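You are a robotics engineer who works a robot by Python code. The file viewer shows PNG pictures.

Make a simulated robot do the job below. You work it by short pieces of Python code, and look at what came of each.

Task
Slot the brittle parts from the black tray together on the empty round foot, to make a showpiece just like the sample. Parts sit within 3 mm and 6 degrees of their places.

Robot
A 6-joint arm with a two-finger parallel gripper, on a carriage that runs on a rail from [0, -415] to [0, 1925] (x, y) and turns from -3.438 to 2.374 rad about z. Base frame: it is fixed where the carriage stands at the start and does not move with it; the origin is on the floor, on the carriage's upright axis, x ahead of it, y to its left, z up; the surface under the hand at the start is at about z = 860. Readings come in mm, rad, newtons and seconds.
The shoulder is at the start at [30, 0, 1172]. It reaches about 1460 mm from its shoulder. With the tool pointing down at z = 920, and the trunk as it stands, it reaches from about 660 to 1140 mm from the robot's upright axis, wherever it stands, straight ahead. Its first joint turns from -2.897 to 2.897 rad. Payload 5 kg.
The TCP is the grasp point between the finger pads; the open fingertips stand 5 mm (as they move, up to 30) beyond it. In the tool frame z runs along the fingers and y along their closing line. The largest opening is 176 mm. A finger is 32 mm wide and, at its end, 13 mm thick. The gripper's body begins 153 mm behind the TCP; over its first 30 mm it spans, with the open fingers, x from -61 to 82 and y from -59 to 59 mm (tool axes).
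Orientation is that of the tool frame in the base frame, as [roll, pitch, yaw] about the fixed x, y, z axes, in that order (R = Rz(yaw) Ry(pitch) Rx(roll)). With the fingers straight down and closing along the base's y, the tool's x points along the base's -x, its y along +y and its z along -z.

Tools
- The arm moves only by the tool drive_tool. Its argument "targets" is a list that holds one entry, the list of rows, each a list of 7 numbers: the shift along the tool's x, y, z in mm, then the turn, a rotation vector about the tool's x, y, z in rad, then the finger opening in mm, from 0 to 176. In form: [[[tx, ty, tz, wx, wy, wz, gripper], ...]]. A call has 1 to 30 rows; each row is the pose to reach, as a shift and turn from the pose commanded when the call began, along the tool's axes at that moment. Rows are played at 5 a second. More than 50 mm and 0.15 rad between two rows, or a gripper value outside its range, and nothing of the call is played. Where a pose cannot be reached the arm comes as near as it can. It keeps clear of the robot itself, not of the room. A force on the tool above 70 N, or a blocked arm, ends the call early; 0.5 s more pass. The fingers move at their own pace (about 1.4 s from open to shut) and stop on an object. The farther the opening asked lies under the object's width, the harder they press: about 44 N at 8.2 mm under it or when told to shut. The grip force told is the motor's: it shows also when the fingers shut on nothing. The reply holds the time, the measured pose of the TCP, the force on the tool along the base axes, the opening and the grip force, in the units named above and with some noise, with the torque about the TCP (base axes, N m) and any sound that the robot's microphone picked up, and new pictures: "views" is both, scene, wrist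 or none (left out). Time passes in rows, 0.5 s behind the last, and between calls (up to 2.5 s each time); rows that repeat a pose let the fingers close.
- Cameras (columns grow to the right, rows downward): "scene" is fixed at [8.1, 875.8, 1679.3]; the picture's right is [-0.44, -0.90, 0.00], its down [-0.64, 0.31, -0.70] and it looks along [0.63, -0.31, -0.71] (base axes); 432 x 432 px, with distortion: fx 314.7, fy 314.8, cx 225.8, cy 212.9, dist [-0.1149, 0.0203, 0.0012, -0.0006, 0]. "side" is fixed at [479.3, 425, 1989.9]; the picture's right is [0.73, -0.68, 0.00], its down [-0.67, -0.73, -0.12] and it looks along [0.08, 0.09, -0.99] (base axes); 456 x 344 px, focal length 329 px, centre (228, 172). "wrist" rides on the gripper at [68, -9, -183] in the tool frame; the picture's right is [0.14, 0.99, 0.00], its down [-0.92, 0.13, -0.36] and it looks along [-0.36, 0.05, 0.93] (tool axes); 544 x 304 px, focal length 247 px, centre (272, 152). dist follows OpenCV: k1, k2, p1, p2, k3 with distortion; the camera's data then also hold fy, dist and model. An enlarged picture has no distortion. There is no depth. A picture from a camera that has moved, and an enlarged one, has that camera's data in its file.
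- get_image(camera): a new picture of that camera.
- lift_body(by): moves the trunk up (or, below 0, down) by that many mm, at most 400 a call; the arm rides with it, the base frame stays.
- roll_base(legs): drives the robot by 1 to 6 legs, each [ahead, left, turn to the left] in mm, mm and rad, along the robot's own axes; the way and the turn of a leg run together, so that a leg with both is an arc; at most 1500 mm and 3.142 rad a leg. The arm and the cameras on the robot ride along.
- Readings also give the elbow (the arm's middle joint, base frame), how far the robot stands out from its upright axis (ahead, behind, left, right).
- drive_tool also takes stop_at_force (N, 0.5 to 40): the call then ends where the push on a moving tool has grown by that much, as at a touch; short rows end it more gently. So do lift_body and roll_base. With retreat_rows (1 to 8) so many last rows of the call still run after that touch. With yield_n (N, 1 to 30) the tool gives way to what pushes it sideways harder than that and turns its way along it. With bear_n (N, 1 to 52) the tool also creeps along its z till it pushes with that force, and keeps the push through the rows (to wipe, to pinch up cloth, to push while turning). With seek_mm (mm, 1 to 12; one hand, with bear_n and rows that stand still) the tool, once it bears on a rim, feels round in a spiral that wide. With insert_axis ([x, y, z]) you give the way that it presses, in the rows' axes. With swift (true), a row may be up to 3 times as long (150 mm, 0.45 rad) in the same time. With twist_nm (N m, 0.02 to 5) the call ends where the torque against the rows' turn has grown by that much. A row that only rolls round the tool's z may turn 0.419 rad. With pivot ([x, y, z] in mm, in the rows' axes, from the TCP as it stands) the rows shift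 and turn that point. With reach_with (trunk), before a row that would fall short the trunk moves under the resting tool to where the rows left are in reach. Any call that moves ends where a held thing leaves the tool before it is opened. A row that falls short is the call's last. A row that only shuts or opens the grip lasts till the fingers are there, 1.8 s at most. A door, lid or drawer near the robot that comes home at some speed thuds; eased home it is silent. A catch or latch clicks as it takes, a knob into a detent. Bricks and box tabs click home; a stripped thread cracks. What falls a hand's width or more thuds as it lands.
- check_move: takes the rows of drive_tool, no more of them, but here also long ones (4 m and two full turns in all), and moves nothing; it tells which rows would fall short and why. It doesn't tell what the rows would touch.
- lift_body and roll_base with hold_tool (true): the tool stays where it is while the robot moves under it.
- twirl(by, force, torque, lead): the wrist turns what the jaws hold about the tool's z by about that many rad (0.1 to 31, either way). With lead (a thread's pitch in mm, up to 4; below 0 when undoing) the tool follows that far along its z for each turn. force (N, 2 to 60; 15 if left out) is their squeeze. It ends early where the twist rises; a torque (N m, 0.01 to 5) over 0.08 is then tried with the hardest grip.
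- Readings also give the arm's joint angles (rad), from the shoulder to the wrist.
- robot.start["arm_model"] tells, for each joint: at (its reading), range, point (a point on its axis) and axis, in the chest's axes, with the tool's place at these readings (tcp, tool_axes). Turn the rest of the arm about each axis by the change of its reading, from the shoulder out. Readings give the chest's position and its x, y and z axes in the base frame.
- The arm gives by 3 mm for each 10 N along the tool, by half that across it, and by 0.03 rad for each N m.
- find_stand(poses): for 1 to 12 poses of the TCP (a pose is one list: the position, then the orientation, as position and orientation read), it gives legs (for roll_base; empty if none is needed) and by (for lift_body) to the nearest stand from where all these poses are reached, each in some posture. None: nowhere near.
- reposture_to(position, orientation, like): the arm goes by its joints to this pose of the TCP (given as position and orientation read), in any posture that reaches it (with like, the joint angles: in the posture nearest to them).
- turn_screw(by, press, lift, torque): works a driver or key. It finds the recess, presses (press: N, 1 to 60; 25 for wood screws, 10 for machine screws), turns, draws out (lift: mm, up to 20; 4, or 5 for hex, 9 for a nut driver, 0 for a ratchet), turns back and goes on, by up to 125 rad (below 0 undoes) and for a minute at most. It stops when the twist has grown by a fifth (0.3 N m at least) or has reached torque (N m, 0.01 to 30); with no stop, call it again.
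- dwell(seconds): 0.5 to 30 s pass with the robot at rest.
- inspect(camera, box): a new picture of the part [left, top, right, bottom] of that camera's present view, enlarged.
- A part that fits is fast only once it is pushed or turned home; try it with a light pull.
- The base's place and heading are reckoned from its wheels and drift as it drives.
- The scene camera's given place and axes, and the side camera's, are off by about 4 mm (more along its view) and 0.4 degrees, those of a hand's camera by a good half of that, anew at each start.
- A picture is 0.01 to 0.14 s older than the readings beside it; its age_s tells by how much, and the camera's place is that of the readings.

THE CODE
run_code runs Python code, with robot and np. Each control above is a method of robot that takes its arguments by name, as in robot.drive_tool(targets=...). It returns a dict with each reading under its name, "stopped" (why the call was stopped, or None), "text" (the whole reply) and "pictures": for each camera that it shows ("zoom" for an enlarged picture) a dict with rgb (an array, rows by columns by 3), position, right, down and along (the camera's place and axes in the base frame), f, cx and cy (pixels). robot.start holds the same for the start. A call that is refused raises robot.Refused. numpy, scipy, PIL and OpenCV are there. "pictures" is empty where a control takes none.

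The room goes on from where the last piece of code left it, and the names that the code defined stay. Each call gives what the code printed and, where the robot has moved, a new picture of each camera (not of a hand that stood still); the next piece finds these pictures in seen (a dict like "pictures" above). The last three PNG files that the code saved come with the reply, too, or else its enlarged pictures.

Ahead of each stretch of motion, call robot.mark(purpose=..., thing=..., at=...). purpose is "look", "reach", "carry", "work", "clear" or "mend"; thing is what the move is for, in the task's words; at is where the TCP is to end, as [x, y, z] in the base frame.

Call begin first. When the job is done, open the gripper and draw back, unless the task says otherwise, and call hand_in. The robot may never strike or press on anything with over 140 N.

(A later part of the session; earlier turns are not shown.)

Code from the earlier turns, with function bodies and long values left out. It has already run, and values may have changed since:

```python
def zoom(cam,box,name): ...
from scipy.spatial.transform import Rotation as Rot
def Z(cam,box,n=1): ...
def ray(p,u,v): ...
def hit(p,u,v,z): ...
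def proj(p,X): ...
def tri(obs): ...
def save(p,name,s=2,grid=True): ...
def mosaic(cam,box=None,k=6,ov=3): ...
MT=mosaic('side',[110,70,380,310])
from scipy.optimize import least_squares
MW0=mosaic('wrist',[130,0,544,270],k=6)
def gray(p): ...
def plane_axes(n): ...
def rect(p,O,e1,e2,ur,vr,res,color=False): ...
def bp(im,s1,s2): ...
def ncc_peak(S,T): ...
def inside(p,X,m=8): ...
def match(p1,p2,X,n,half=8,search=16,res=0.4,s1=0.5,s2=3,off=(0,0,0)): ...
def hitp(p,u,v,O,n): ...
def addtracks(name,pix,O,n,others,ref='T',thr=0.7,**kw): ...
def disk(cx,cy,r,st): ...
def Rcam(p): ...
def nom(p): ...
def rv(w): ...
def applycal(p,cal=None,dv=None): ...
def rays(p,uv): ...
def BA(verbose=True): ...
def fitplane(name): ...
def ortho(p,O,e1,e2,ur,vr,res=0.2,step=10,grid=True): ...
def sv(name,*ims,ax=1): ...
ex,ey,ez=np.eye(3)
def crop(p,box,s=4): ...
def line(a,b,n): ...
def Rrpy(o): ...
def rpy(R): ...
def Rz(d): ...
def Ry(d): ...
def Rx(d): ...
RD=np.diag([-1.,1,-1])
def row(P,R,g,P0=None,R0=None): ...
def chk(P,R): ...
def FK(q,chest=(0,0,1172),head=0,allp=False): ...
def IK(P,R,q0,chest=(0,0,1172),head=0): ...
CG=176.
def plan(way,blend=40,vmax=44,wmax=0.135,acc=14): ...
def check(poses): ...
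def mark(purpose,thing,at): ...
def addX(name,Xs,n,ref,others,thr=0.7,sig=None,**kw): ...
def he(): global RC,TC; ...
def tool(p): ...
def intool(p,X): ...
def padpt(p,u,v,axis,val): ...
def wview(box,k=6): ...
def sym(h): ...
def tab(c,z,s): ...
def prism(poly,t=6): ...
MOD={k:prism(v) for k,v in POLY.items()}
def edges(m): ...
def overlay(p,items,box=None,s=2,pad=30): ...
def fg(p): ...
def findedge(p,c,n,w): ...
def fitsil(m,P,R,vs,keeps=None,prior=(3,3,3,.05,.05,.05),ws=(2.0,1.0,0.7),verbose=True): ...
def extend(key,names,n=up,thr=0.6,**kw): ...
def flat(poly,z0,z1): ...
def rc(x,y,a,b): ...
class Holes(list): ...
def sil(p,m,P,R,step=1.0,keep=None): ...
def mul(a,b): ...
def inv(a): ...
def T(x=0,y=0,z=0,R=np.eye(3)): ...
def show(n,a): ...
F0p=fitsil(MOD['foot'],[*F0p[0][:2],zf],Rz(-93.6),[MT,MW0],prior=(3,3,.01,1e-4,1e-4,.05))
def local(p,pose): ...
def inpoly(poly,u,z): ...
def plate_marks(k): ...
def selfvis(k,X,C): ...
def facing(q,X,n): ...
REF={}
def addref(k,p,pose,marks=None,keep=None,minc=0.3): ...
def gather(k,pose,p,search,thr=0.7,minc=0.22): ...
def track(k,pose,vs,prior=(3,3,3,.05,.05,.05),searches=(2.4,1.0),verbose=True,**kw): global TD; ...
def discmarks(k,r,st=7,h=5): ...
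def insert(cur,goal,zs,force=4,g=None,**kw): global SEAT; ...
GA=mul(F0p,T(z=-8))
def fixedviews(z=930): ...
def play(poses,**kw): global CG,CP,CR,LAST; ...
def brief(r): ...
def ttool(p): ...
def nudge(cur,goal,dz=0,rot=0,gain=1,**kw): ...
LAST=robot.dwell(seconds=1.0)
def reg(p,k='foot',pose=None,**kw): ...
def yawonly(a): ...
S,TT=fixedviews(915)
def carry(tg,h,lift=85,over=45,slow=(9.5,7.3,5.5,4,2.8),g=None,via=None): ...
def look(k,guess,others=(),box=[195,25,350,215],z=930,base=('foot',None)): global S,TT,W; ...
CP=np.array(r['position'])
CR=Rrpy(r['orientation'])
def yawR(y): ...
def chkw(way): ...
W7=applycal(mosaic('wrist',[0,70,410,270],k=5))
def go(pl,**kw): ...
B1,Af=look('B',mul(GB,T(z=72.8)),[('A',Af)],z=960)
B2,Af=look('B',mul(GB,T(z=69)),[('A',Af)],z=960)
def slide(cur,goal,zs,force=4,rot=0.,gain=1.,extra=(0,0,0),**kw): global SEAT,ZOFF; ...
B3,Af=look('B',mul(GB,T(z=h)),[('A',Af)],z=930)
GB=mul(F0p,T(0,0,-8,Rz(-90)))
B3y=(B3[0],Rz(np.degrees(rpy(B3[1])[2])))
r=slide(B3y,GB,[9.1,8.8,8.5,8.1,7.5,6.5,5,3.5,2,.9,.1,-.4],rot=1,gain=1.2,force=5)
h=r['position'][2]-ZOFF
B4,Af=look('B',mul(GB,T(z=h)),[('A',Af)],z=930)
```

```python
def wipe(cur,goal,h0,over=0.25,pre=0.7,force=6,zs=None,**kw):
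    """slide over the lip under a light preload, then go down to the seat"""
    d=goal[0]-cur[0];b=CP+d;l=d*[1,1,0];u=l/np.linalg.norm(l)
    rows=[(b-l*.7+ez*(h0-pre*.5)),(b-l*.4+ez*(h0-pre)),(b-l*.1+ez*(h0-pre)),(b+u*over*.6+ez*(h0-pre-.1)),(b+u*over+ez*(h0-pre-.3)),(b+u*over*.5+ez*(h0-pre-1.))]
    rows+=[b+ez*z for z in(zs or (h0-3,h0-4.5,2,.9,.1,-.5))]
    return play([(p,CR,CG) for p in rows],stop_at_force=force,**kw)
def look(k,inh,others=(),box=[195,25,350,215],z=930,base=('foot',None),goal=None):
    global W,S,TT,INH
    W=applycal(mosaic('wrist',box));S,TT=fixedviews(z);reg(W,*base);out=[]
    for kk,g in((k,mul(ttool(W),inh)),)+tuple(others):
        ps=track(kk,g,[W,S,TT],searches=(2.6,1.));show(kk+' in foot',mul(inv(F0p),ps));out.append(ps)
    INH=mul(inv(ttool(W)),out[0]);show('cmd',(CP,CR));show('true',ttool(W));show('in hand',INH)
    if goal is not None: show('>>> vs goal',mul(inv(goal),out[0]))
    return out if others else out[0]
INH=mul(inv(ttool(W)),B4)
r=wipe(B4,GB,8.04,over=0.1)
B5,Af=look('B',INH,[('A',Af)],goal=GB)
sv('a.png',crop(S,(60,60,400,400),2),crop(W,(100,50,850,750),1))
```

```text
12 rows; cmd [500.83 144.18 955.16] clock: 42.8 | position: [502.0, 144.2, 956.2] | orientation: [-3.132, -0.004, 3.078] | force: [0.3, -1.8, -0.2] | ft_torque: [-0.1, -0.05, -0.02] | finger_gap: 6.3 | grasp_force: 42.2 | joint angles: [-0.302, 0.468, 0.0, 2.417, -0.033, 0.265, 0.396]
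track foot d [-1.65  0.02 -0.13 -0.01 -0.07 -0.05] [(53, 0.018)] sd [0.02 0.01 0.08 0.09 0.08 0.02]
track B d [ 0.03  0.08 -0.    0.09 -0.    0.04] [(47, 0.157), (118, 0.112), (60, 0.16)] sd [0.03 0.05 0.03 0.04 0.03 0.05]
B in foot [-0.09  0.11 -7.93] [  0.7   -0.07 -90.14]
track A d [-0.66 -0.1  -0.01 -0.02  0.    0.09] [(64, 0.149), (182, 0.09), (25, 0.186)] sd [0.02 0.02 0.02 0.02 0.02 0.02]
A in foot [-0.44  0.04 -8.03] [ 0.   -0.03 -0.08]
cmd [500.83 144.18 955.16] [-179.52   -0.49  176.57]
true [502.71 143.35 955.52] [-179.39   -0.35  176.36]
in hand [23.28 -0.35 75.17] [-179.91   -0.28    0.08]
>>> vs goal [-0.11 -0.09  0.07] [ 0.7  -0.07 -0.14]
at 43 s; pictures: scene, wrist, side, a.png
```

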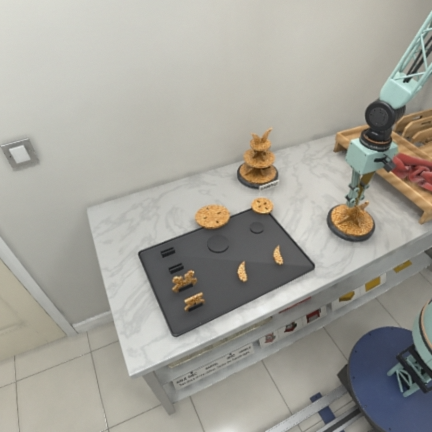

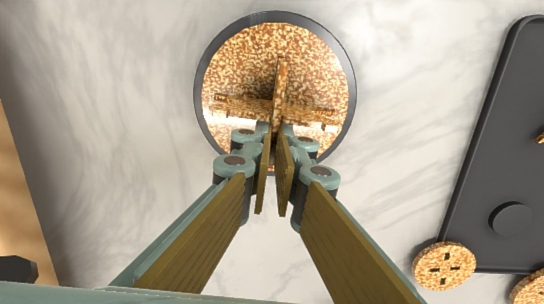

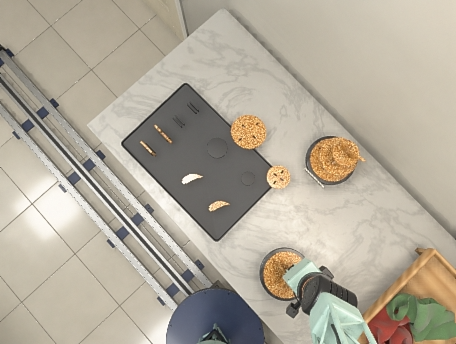

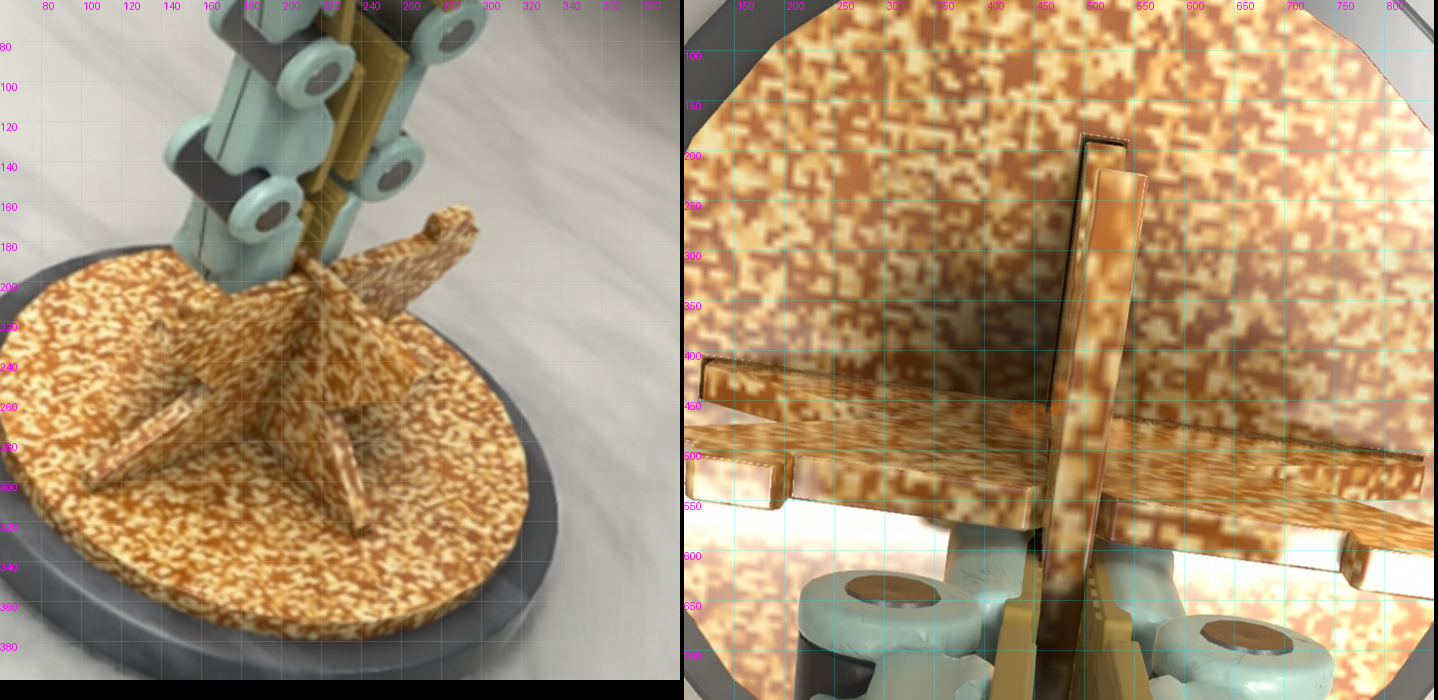

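```python
cb,nb,_=fitplane('big');e1,e2=plane_axes(nb)
BG0=fitsil(MOD['big'],cb+[.4,.4,-.055],np.c_[e1,e2,nb]@Rz(.8),[MT,MW0],prior=(3,3,.01,1e-4,1e-4,.05),ws=(1,.7,.7))
cs,ns,_=fitplane('small')
SM0=fitsil(MOD['small'],cs+[0,.3,0],Rz(11),[MT,MW0],prior=(3,3,.01,1e-4,1e-4,.05),ws=(1,.7,.7))
REF['big']=[];REF['small']=[]
print(addref('big',MT,BG0,discmarks('big',61,9,5)),addref('small',MT,SM0,discmarks('small',39,6,4)))
def radial(p,pose,r0):
    th=np.arange(0,360,.5);out=[]
    for t in th:
        u=pose[1]@np.array([np.cos(np.radians(t)),np.sin(np.radians(t)),0]);X=pose[0]+u*r0
        if (p['position']-X)@u>0: X=X-pose[1][:,2]*8
        c=proj(p,X);n=proj(p,X+u)-c;s=np.linalg.norm(n);e=findedge(p,c,n/s,4);out.append(np.nan if e is None else r0+e/s)
    return th,np.array(out)
reg(W7,'small',SM0)
for p,ps,r0 in((MT,BG0,62),(MW0,BG0,62),(MT,SM0,40),(W7,SM0,40),(MW0,SM0,40)):
    th,rr=radial(p,ps,r0);ok=~np.isnan(rr)&(abs(rr-np.nanmedian(rr))<.7);a=np.radians(th[ok]);c=np.linalg.lstsq(np.c_[a*0+1,np.cos(a),np.sin(a)],rr[ok],rcond=None)[0]
    e=rr[ok]-np.c_[a*0+1,np.cos(a),np.sin(a)]@c;F={n:2*np.mean(e*np.exp(1j*n*a)) for n in range(14,65)};n=max(F,key=lambda n:abs(F[n]));print(ok.sum(),c.round(2),n,round(abs(F[n]),3),round(np.degrees(np.angle(F[n]))/n,2))
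sv('a.png',ortho(W7,SM0[0],SM0[1][:,0],SM0[1][:,1],(-45,45),(-45,45),.1,5),ortho(MW0,BG0[0],BG0[1][:,0],BG0[1][:,1],(-66,66),(-66,66),.15,5))
```

```text
fit [719.61 574.74 876.4 ] [-0.22  7.86  0.72] dil [-0.21  0.  ] [(44, 0.086)] sd [0.05 0.03 0.01 0.01 0.01 0.04]
fit [684.29 390.06 880.39] [-0.   -0.   10.94] dil [-0.13 -0.05] [(54, 0.185), (12, 0.049)] sd [0.03 0.05 0.01 0.01 0.01 0.1 ]
101 53
track small d [-0.04 -0.43 -0.38 -0.46  0.07  0.36] [(53, 0.048)] sd [0.1  0.02 0.19 0.07 0.07 0.03]
611 [61.55  0.07 -0.31] 24 0.173 0.18
583 [61.44 -0.08 -0.44] 24 0.165 0.32
644 [39.64  0.2   0.01] 24 0.105 -0.32
630 [39.68 -0.24  0.17] 24 0.116 0.35
677 [39.69 -0.24  0.17] 24 0.124 0.1
at 43 s; pictures: a.png
```

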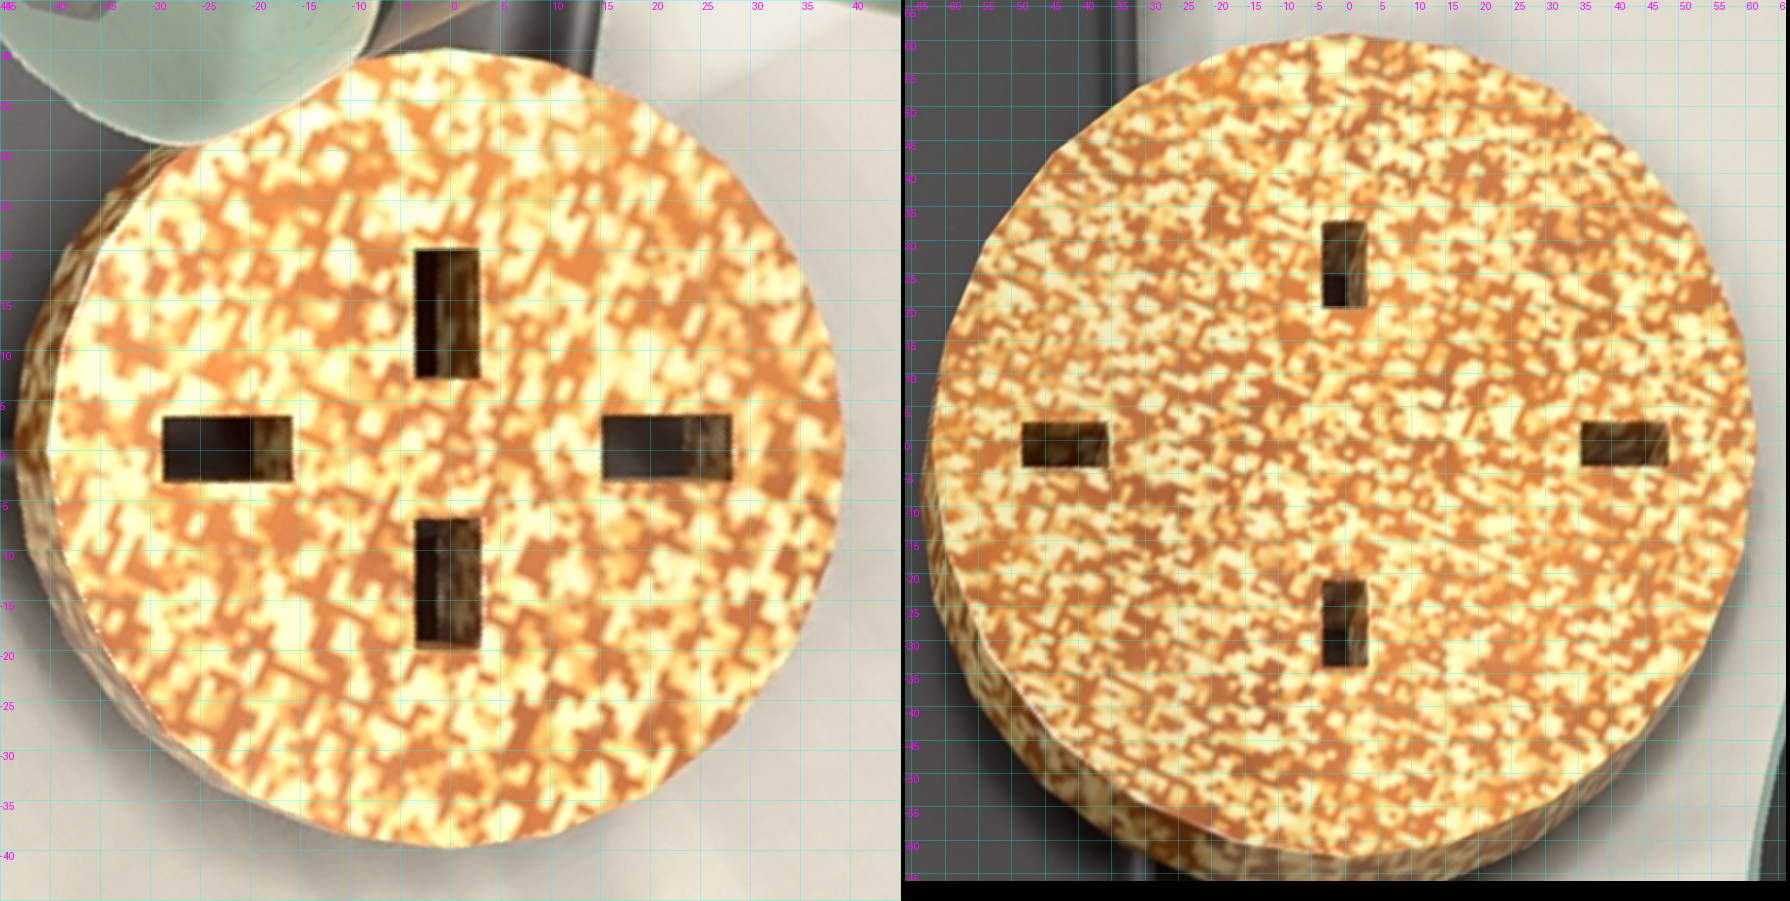

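```python
def gon(r): a=np.radians(np.arange(24)*15);return flat(np.c_[r*np.cos(a),r*np.sin(a)],-8,0)
MOD['bigo'],MOD['smallo']=gon(62),gon(40)
BG0=fitsil(MOD['bigo'],*BG0,[MT,MW0],prior=(3,3,.01,1e-4,1e-4,.0005),ws=(1,.7));SM0=fitsil(MOD['smallo'],*SM0,[MT,MW0,W7],prior=(3,3,.01,1e-4,1e-4,.0005),ws=(1,.7))
REF['big']=[];REF['small']=[]
addref('big',MT,BG0,discmarks('big',61,9,5)),addref('small',MT,SM0,discmarks('small',39,6,4))
# bring my bookkeeping of the commanded pose into line with what the cameras show
CP=CP+np.array([1.5,-0.8,0.2]);CR=Rrpy(np.radians([-179.6,-0.28,176.4]))
gBG=mul(mul(BG0,T(R=Rz(7.5))),T(0,0,-9.5+18,RD));show('g',gBG)
pre=mul(gBG,T(z=-28))
pl=plan([(CP+[0,0,55],CR,20),(pre[0]+[-15,-30,60],pre[1],140),(*pre,140)],blend=[25,30],acc=10);print(len(pl),check(pl))
assert 'every' in check(pl)
mark('clear','large slotted plate',CP+[0,0,55])
r=play([(CP,CR,20)])
pl=plan([(CP+[0,0,55],CR,20),(pre[0]+[-15,-30,60],pre[1],140),(*pre,140)],blend=[25,30],acc=10)
mark('reach','large disc on the black tray',gBG[0])
r=go(pl)
W8=applycal(mosaic('wrist',[140,60,410,240],k=5));S8=applycal(mosaic('scene',[176,165,248,237]))
reg(W8,'big',BG0);show('true',ttool(W8));show('cmd',(CP,CR))
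S,TT=fixedviews(925);Af=track('A',Af,[S,TT]);Bf=track('B',GB,[S,TT]);show('A',mul(inv(GA),Af));show('B',mul(inv(GB),Bf));track('foot',F0p,[S,TT])
sv('a.png',crop(W8,(0,0,*W8['rgb'].shape[1::-1]),1));sv('b.png',crop(S8,(0,0,432,432),2),crop(S,(40,40,400,400),2))
```

```text
fit [719.58 574.3  876.38] [-0.23  7.86  0.72] dil [-0.1  -0.18] [(263, 0.101), (311, 0.075)] sd [0.01 0.01 0.01 0.01 0.01 0.03]
fit [684.02 390.18 880.39] [-0.    0.   10.95] dil [ 0.01 -0.07 -0.07] [(180, 0.158), (198, 0.058), (177, 0.078)] sd [0.01 0.01 0.01 0.01 0.01 0.03]
g [720.74 574.35 884.8 ] [ 179.19   -7.82 -171.71]
18 every row is in reach
1 rows; cmd [502.33 143.38 955.36] clock: 43.7 | position: [502.0, 144.4, 956.1] | orientation: [-3.14, -0.001, 3.08] | force: [-0.3, -0.3, -0.1] | mean force: [-0.13, -0.95, 0.54] | ft_torque: [0.01, -0.06, -0.01] | finger_gap: 20.0 | grasp_force: 0.1 | joint angles: [-0.297, 0.466, 0.0, 2.423, -0.009, 0.255, 0.368]
18 rows; cmd [724.56 574.5  912.54] clock: 47.7 | position: [721.7, 574.9, 912.6] | orientation: [3.126, -0.142, -2.991] | force: [-0.4, 0.2, 0.1] | ft_torque: [-0.02, 0.02, 0.0] | finger_gap: 139.6 | grasp_force: 0.1 | joint angles: [-0.663, 0.944, 0.0, 1.34, 0.099, 0.976, 0.454]
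track big d [ 0.54  2.38 -0.08  0.08 -0.14  0.12] [(101, 0.02)] sd [0.02 0.01 0.06 0.06 0.06 0.02]
true [722.55 575.13 912.97] [ 179.18   -8.18 -171.38]
cmd [724.56 574.5  912.54] [ 179.19   -7.82 -171.71]
track A d [ 0.95  0.54 -0.88 -0.05 -0.09 -0.02] [(179, 0.079), 0] sd [0.34 0.24 0.35 0.05 0.04 0.04]
track B d [-0.65  0.61 -0.74  0.17  0.04 -0.01] [(162, 0.122), 0] sd [0.28 0.35 0.39 0.07 0.05 0.06]
A [ 0.51  0.58 -0.91] [-0.05 -0.12 -0.11]
B [-0.65  0.61 -0.74] [ 0.17  0.04 -0.01]
track foot d [ 0.62  0.37 -0.71  0.   -0.02 -0.01] [(74, 0.021), 0] sd [0.27 0.2  0.31 0.05 0.05 0.03]
at 48 s; pictures: scene, wrist, side, a.png, b.png
```

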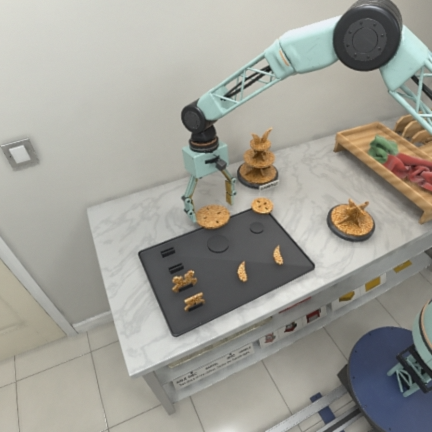

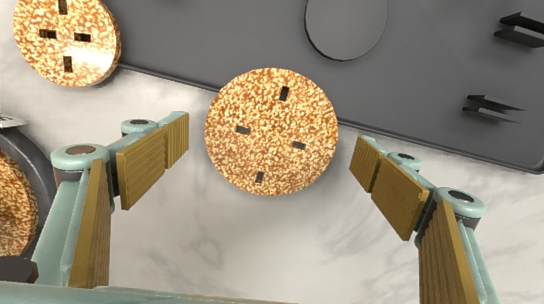

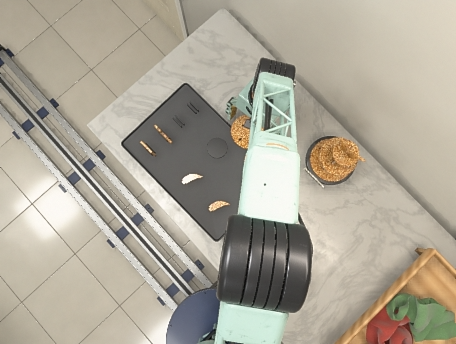

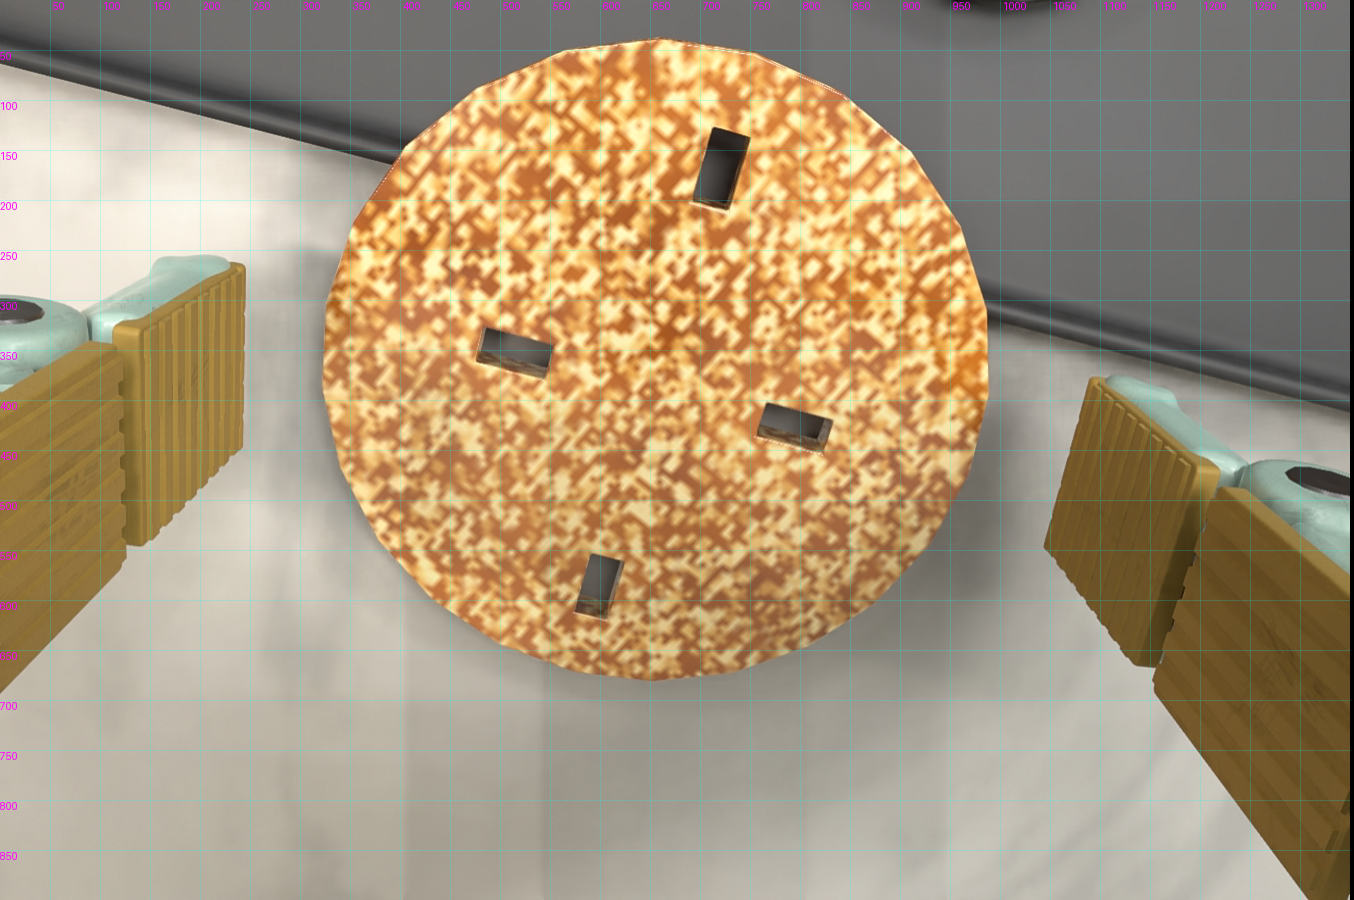

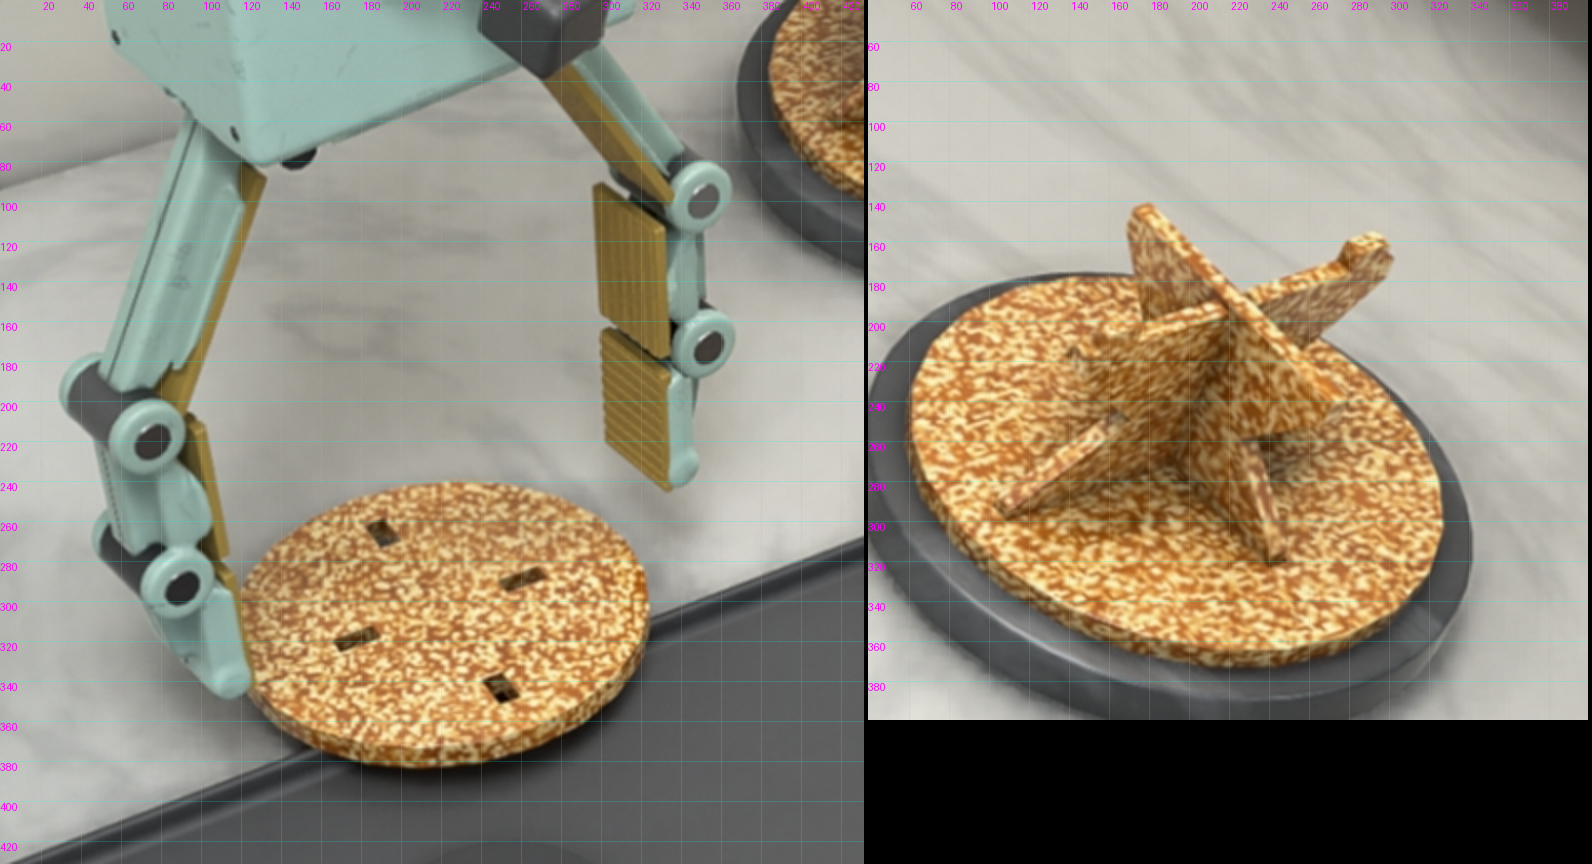

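```python
def padpt(p,u,v,axis,val):
    P,R=ttool(p);return ((hitp(p,u,v,P+R[:,axis]*val,R[:,axis])-P)@R).round(2)
pp=np.array([padpt(W8,245,266,1,-69.8),padpt(W8,243,448,1,-69.8),padpt(W8,1090,379,1,69.8),padpt(W8,1044,547,1,69.8)]);print(pp)
X,e=tri([(W8,245,266),(S8,333,244)]);print(mul(inv(ttool(W8)),T(*X))[0],e)
s_=least_squares(lambda x:[x[0]+np.sqrt(x[1]**2-(g/2-x[2])**2)-z for g,z in((176.2,3.0),(139.6,pp[:,2].mean()),(32.4,26.6))],[-70,100,20]);LK=s_.x
tipz=lambda g:LK[0]+np.sqrt(LK[1]**2-(g/2-LK[2])**2)
print(LK,[(g,round(tipz(g),1)) for g in(6,22,40,60,79.3,95,123,132)])
Bw=fitsil(MOD['bigo'],*BG0,[W8],prior=(1,1,.01,1e-4,1e-4,.01),ws=(.7,.5));show('outline',mul(inv(BG0),Bw))
Bh=fitsil(MOD['big'],*BG0,[W8],prior=(1,1,.01,1e-4,1e-4,.01),ws=(.5,.4));show('holes',mul(inv(BG0),Bh))
sv('a.png',ortho(W8,Bw[0],Bw[1][:,0],Bw[1][:,1],(-52,52),(-36,36),.07,5))
```

```text
[[ 16.9  -69.8   14.13]
 [-14.76 -69.8   14.78]
 [ 16.53  69.8   15.43]
 [-14.63  69.8   15.25]]
[ 16.78185712 -70.5144252   15.12005382] [0.5, 0.5]
[-80.272479   106.97771928  20.94401245] [(6, np.float64(25.2)), (22, np.float64(26.2)), (40, np.float64(26.7)), (60, np.float64(26.3)), (79.3, np.float64(25.1)), (95, np.float64(23.4)), (123, np.float64(18.7)), (132, np.float64(16.8))]
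fit [719.57 574.36 876.38] [-0.21  7.86  0.81] dil [-0.16] [(387, 0.026)] sd [0.01 0.01 0.01 0.01 0.01 0.08]
outline [-0.01  0.06 -0.  ] [-0.   -0.    0.09]
fit [719.63 574.39 876.38] [-0.23  7.86  0.73] dil [-0.08] [(178, 0.046)] sd [0.02 0.01 0.01 0.01 0.01 0.02]
holes [ 0.05  0.09 -0.  ] [-0.    0.    0.01]
at 48 s; pictures: a.png
```

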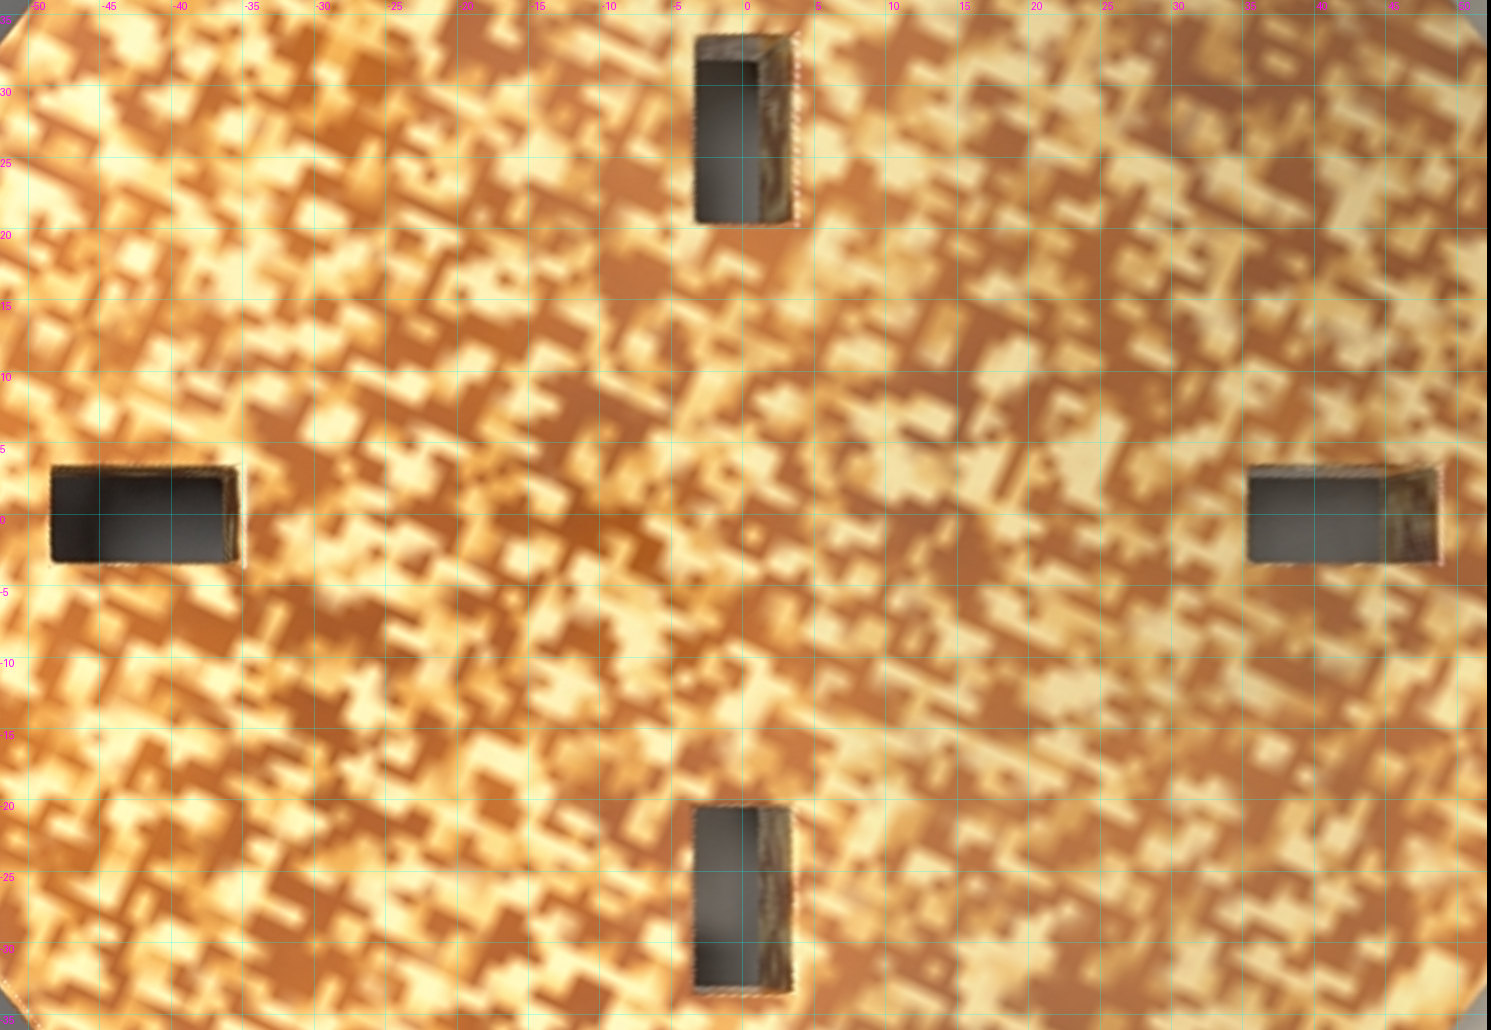

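```python
TC=TC-np.array([0.8,-0.3,0])
BG0=Bh;REF['big']=[];addref('big',W8,BG0,discmarks('big',61,9,5))
gBG=mul(mul(BG0,T(R=Rz(7.5))),T(0,0,-8.4+18.7,RD))
def sync(p,rot=1.):
    global CP,CR
    t=ttool(p);print('sync',(t[0]-CP).round(2),np.degrees(Rot.from_matrix(t[1]@CR.T).as_rotvec()).round(2));CP=t[0];CR=rv(Rot.from_matrix(t[1]@CR.T).as_rotvec()*rot)@CR
sync(W8)
pl=plan([(*gBG,132)],vmax=12,acc=5)
r=go(pl)
r=play([(CP,CR,119.5)])
W9=applycal(mosaic('wrist',[180,70,370,225],k=5));S9=applycal(mosaic('scene',[176,175,248,247]))
reg(W9,'big',BG0);INH=mul(inv(ttool(W9)),BG0);show('in hand',INH);track('big',BG0,[S9],prior=(3,3,.1,.05,.05,.05))
sv('a.png',crop(W9,(0,0,*W9['rgb'].shape[1::-1]),1),crop(S9,(0,0,432,432),2))
```

```text
sync [-2.75  0.21  0.54] [-0.04  0.35  0.33]
5 rows; cmd [721.03 574.45 886.58] clock: 49.2 | position: [721.2, 574.7, 886.7] | orientation: [3.124, -0.132, -2.998] | force: [-0.7, -0.5, 0.1] | ft_torque: [-0.02, 0.01, 0.02] | finger_gap: 131.7 | grasp_force: 0.1 | joint angles: [-0.665, 0.963, 0.0, 1.358, 0.101, 0.927, 0.457]
1 rows; cmd [721.03 574.45 886.58] clock: 49.9 | position: [721.2, 574.6, 886.3] | orientation: [3.127, -0.13, -2.998] | force: [0.9, -0.9, -0.7] | mean force: [-0.16, -0.35, 0.97] | ft_torque: [0.04, 0.0, 0.01] | finger_gap: 122.8 | grasp_force: 13.1 | joint angles: [-0.665, 0.965, 0.0, 1.358, 0.096, 0.927, 0.463]
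track big d [ 0.7   1.69  0.67 -0.08 -0.02 -0.11] [(101, 0.013)] sd [0.02 0.01 0.05 0.05 0.05 0.02]
in hand [ 0.21  0.1  10.07] [ 179.9    -0.32 -172.54]
track big d [ 0.07  0.59  0.04  0.1  -0.06 -0.11] [(99, 0.03)] sd [0.11 0.05 0.1  0.05 0.04 0.03]
at 50 s; pictures: scene, wrist, side, a.png
```

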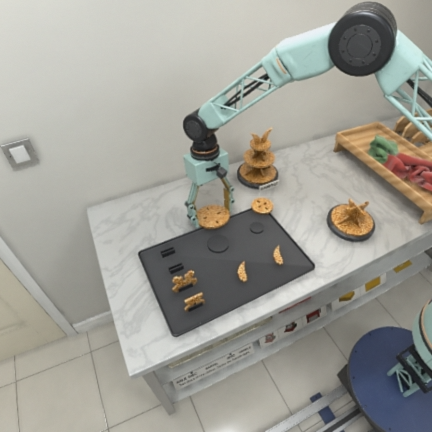

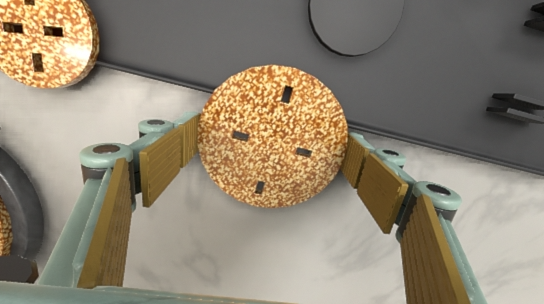

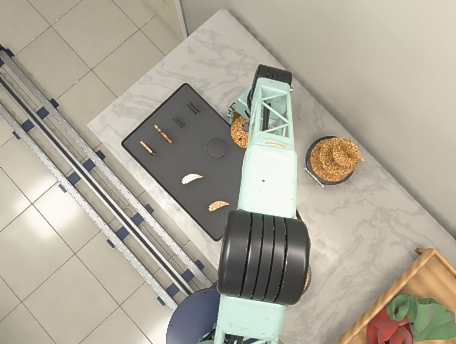

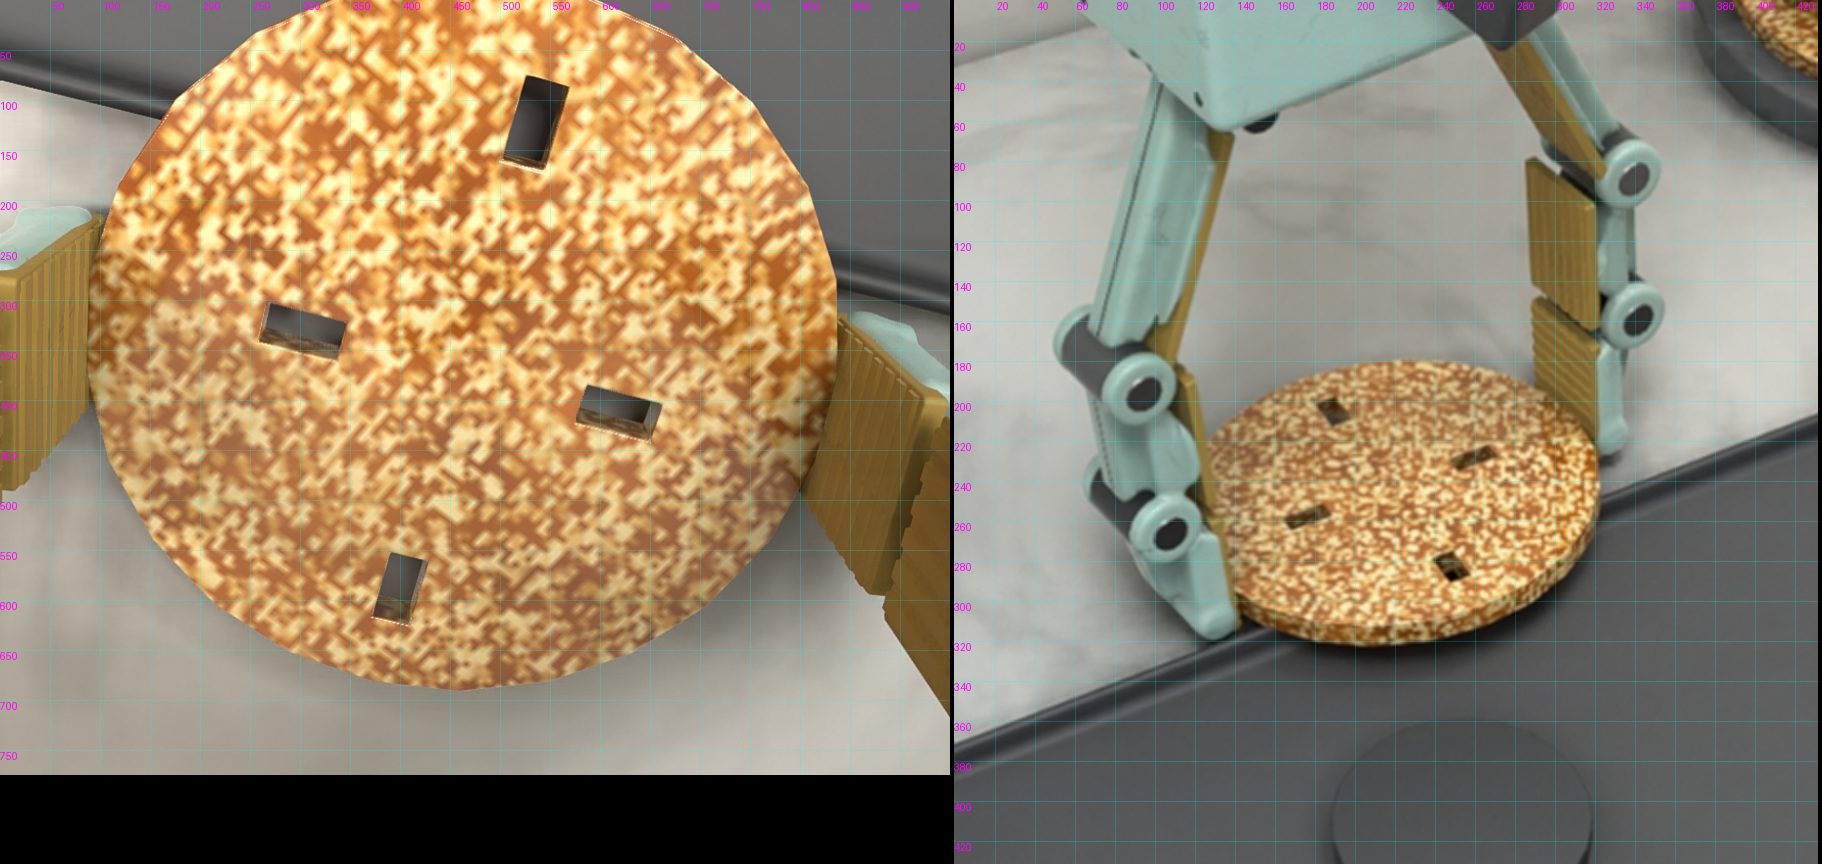

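```python
GBG=mul(F0p,T(-0.3,0.1,70,Rz(180)));tg=mul(GBG,inv(INH));show('seat',tg)
pl=plan([(CP+[6,0,60],CR,CG),(tg[0]+[25,50,62],tg[1],CG),(tg[0]+ez*45,tg[1],CG),(tg[0]+ez*20,tg[1],CG)],blend=[30,25,12],acc=9)+[(tg[0]+ez*(7.5+z),tg[1],CG) for z in(9.5,7.3,5.5,4,2.8)]
print(np.array([p[0] for p in pl]).round(0))
mark('carry','large disc onto the tabs of the lower cross',tg[0])
r=go(pl)
def look2(k,guess,others=(),z=950,goal=None,box=[180,30,370,225]):
    global W,S,TT,INH
    W=applycal(mosaic('wrist',box,k=5));S,TT=fixedviews(z)
    ps=track(k,guess,[S,TT],searches=(4,1.));reg(W,k,ps);out=[ps];INH=mul(inv(ttool(W)),ps)
    for kk,g in others: g=track(kk,g,[W,S,TT]);show(kk+' in foot',mul(inv(F0p),g));out.append(g)
    show('cmd',(CP,CR));show('true',ttool(W));show('in hand',INH)
    if goal is not None: show('>>> vs goal',mul(inv(goal),ps))
    return out
Af=mul(GA,T(-.4,.1,0))
D1,Af,Bf,Ff=look2('big',mul(GBG,T(z=10.3)),[('A',Af),('B',GB),('foot',F0p)],goal=GBG)
sv('a.png',overlay(W,[(MOD['A'],*Af)],s=1.5,pad=100),crop(S,(40,40,400,400),2),crop(TT,(0,0,456,344),1.3))
```

```text
seat [479.05 144.09 968.5 ] [179.95   0.33 -86.12]
[[ 722.  574.  892.]
 [ 723.  574.  907.]
 [ 725.  573.  928.]
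 [ 719.  562.  947.]
 [ 703.  533.  956.]
 [ 684.  501.  963.]
 [ 665.  468.  970.]
 [ 646.  436.  977.]
 [ 627.  404.  984.]
 [ 608.  372.  991.]
 [ 590.  340.  998.]
 [ 571.  308. 1005.]
 [ 552.  276. 1013.]
 [ 533.  243. 1020.]
 [ 514.  211. 1027.]
 [ 497.  180. 1026.]
 [ 485.  155. 1017.]
 [ 479.  144. 1005.]
 [ 479.  144.  993.]
 [ 479.  144.  989.]
 [ 479.  144.  986.]
 [ 479.  144.  983.]
 [ 479.  144.  982.]
 [ 479.  144.  980.]
 [ 479.  144.  979.]]
25 rows; cmd [479.05 144.09 978.8 ] clock: 55.2 | position: [477.3, 146.1, 977.0] | orientation: [-3.138, 0.002, -1.504] | force: [-0.4, -0.9, -1.0] | ft_torque: [0.05, -0.05, 0.02] | finger_gap: 122.8 | grasp_force: 12.4 | joint angles: [-0.312, 0.408, 0.0, 2.461, 0.012, 0.269, -1.337]
track big d [ 1.    1.15 -2.93 -0.06  0.06 -0.15] [(99, 0.036), (48, 0.066)] sd [0.02 0.02 0.03 0.05 0.04 0.02]
track big d [ 0.53  0.66  0.92 -0.17 -0.05  0.14] [(92, 0.02)] sd [0.02 0.01 0.05 0.05 0.05 0.02]
track A d [ 0.07  0.21  0.26  1.34 -0.43 -0.12] [(1, 0.816), (31, 0.191), (9, 0.225)] sd [0.11 0.24 0.11 0.2  0.14 0.2 ]
A in foot [-0.33  0.31 -7.74] [ 1.34 -0.43 -0.12]
track B d [ 1.23  0.32  0.42  1.31 -1.24 -2.07] [(2, 0.086), (26, 0.15), (3, 0.596)] sd [0.09 0.09 0.12 0.16 0.15 0.11]
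B in foot [ 0.32 -1.23 -7.58] [  1.33  -1.22 -92.09]
track foot d [ 0.06 -0.09 -0.23 -0.03 -0.02 -0.03] [(2, 0.098), (67, 0.034), (19, 0.113)] sd [0.03 0.03 0.05 0.05 0.05 0.03]
foot in foot [ 0.06 -0.09 -0.23] [-0.03 -0.02 -0.03]
cmd [479.05 144.09 978.8 ] [179.95   0.33 -86.12]
true [477.95 145.14 975.9 ] [-179.96    0.26  -86.26]
in hand [ 0.18  0.1  10.09] [ 179.94   -0.32 -172.53]
>>> vs goal [1.   1.15 7.37] [-0.06  0.06 -0.15]
at 55 s; pictures: scene, wrist, side, a.png
```

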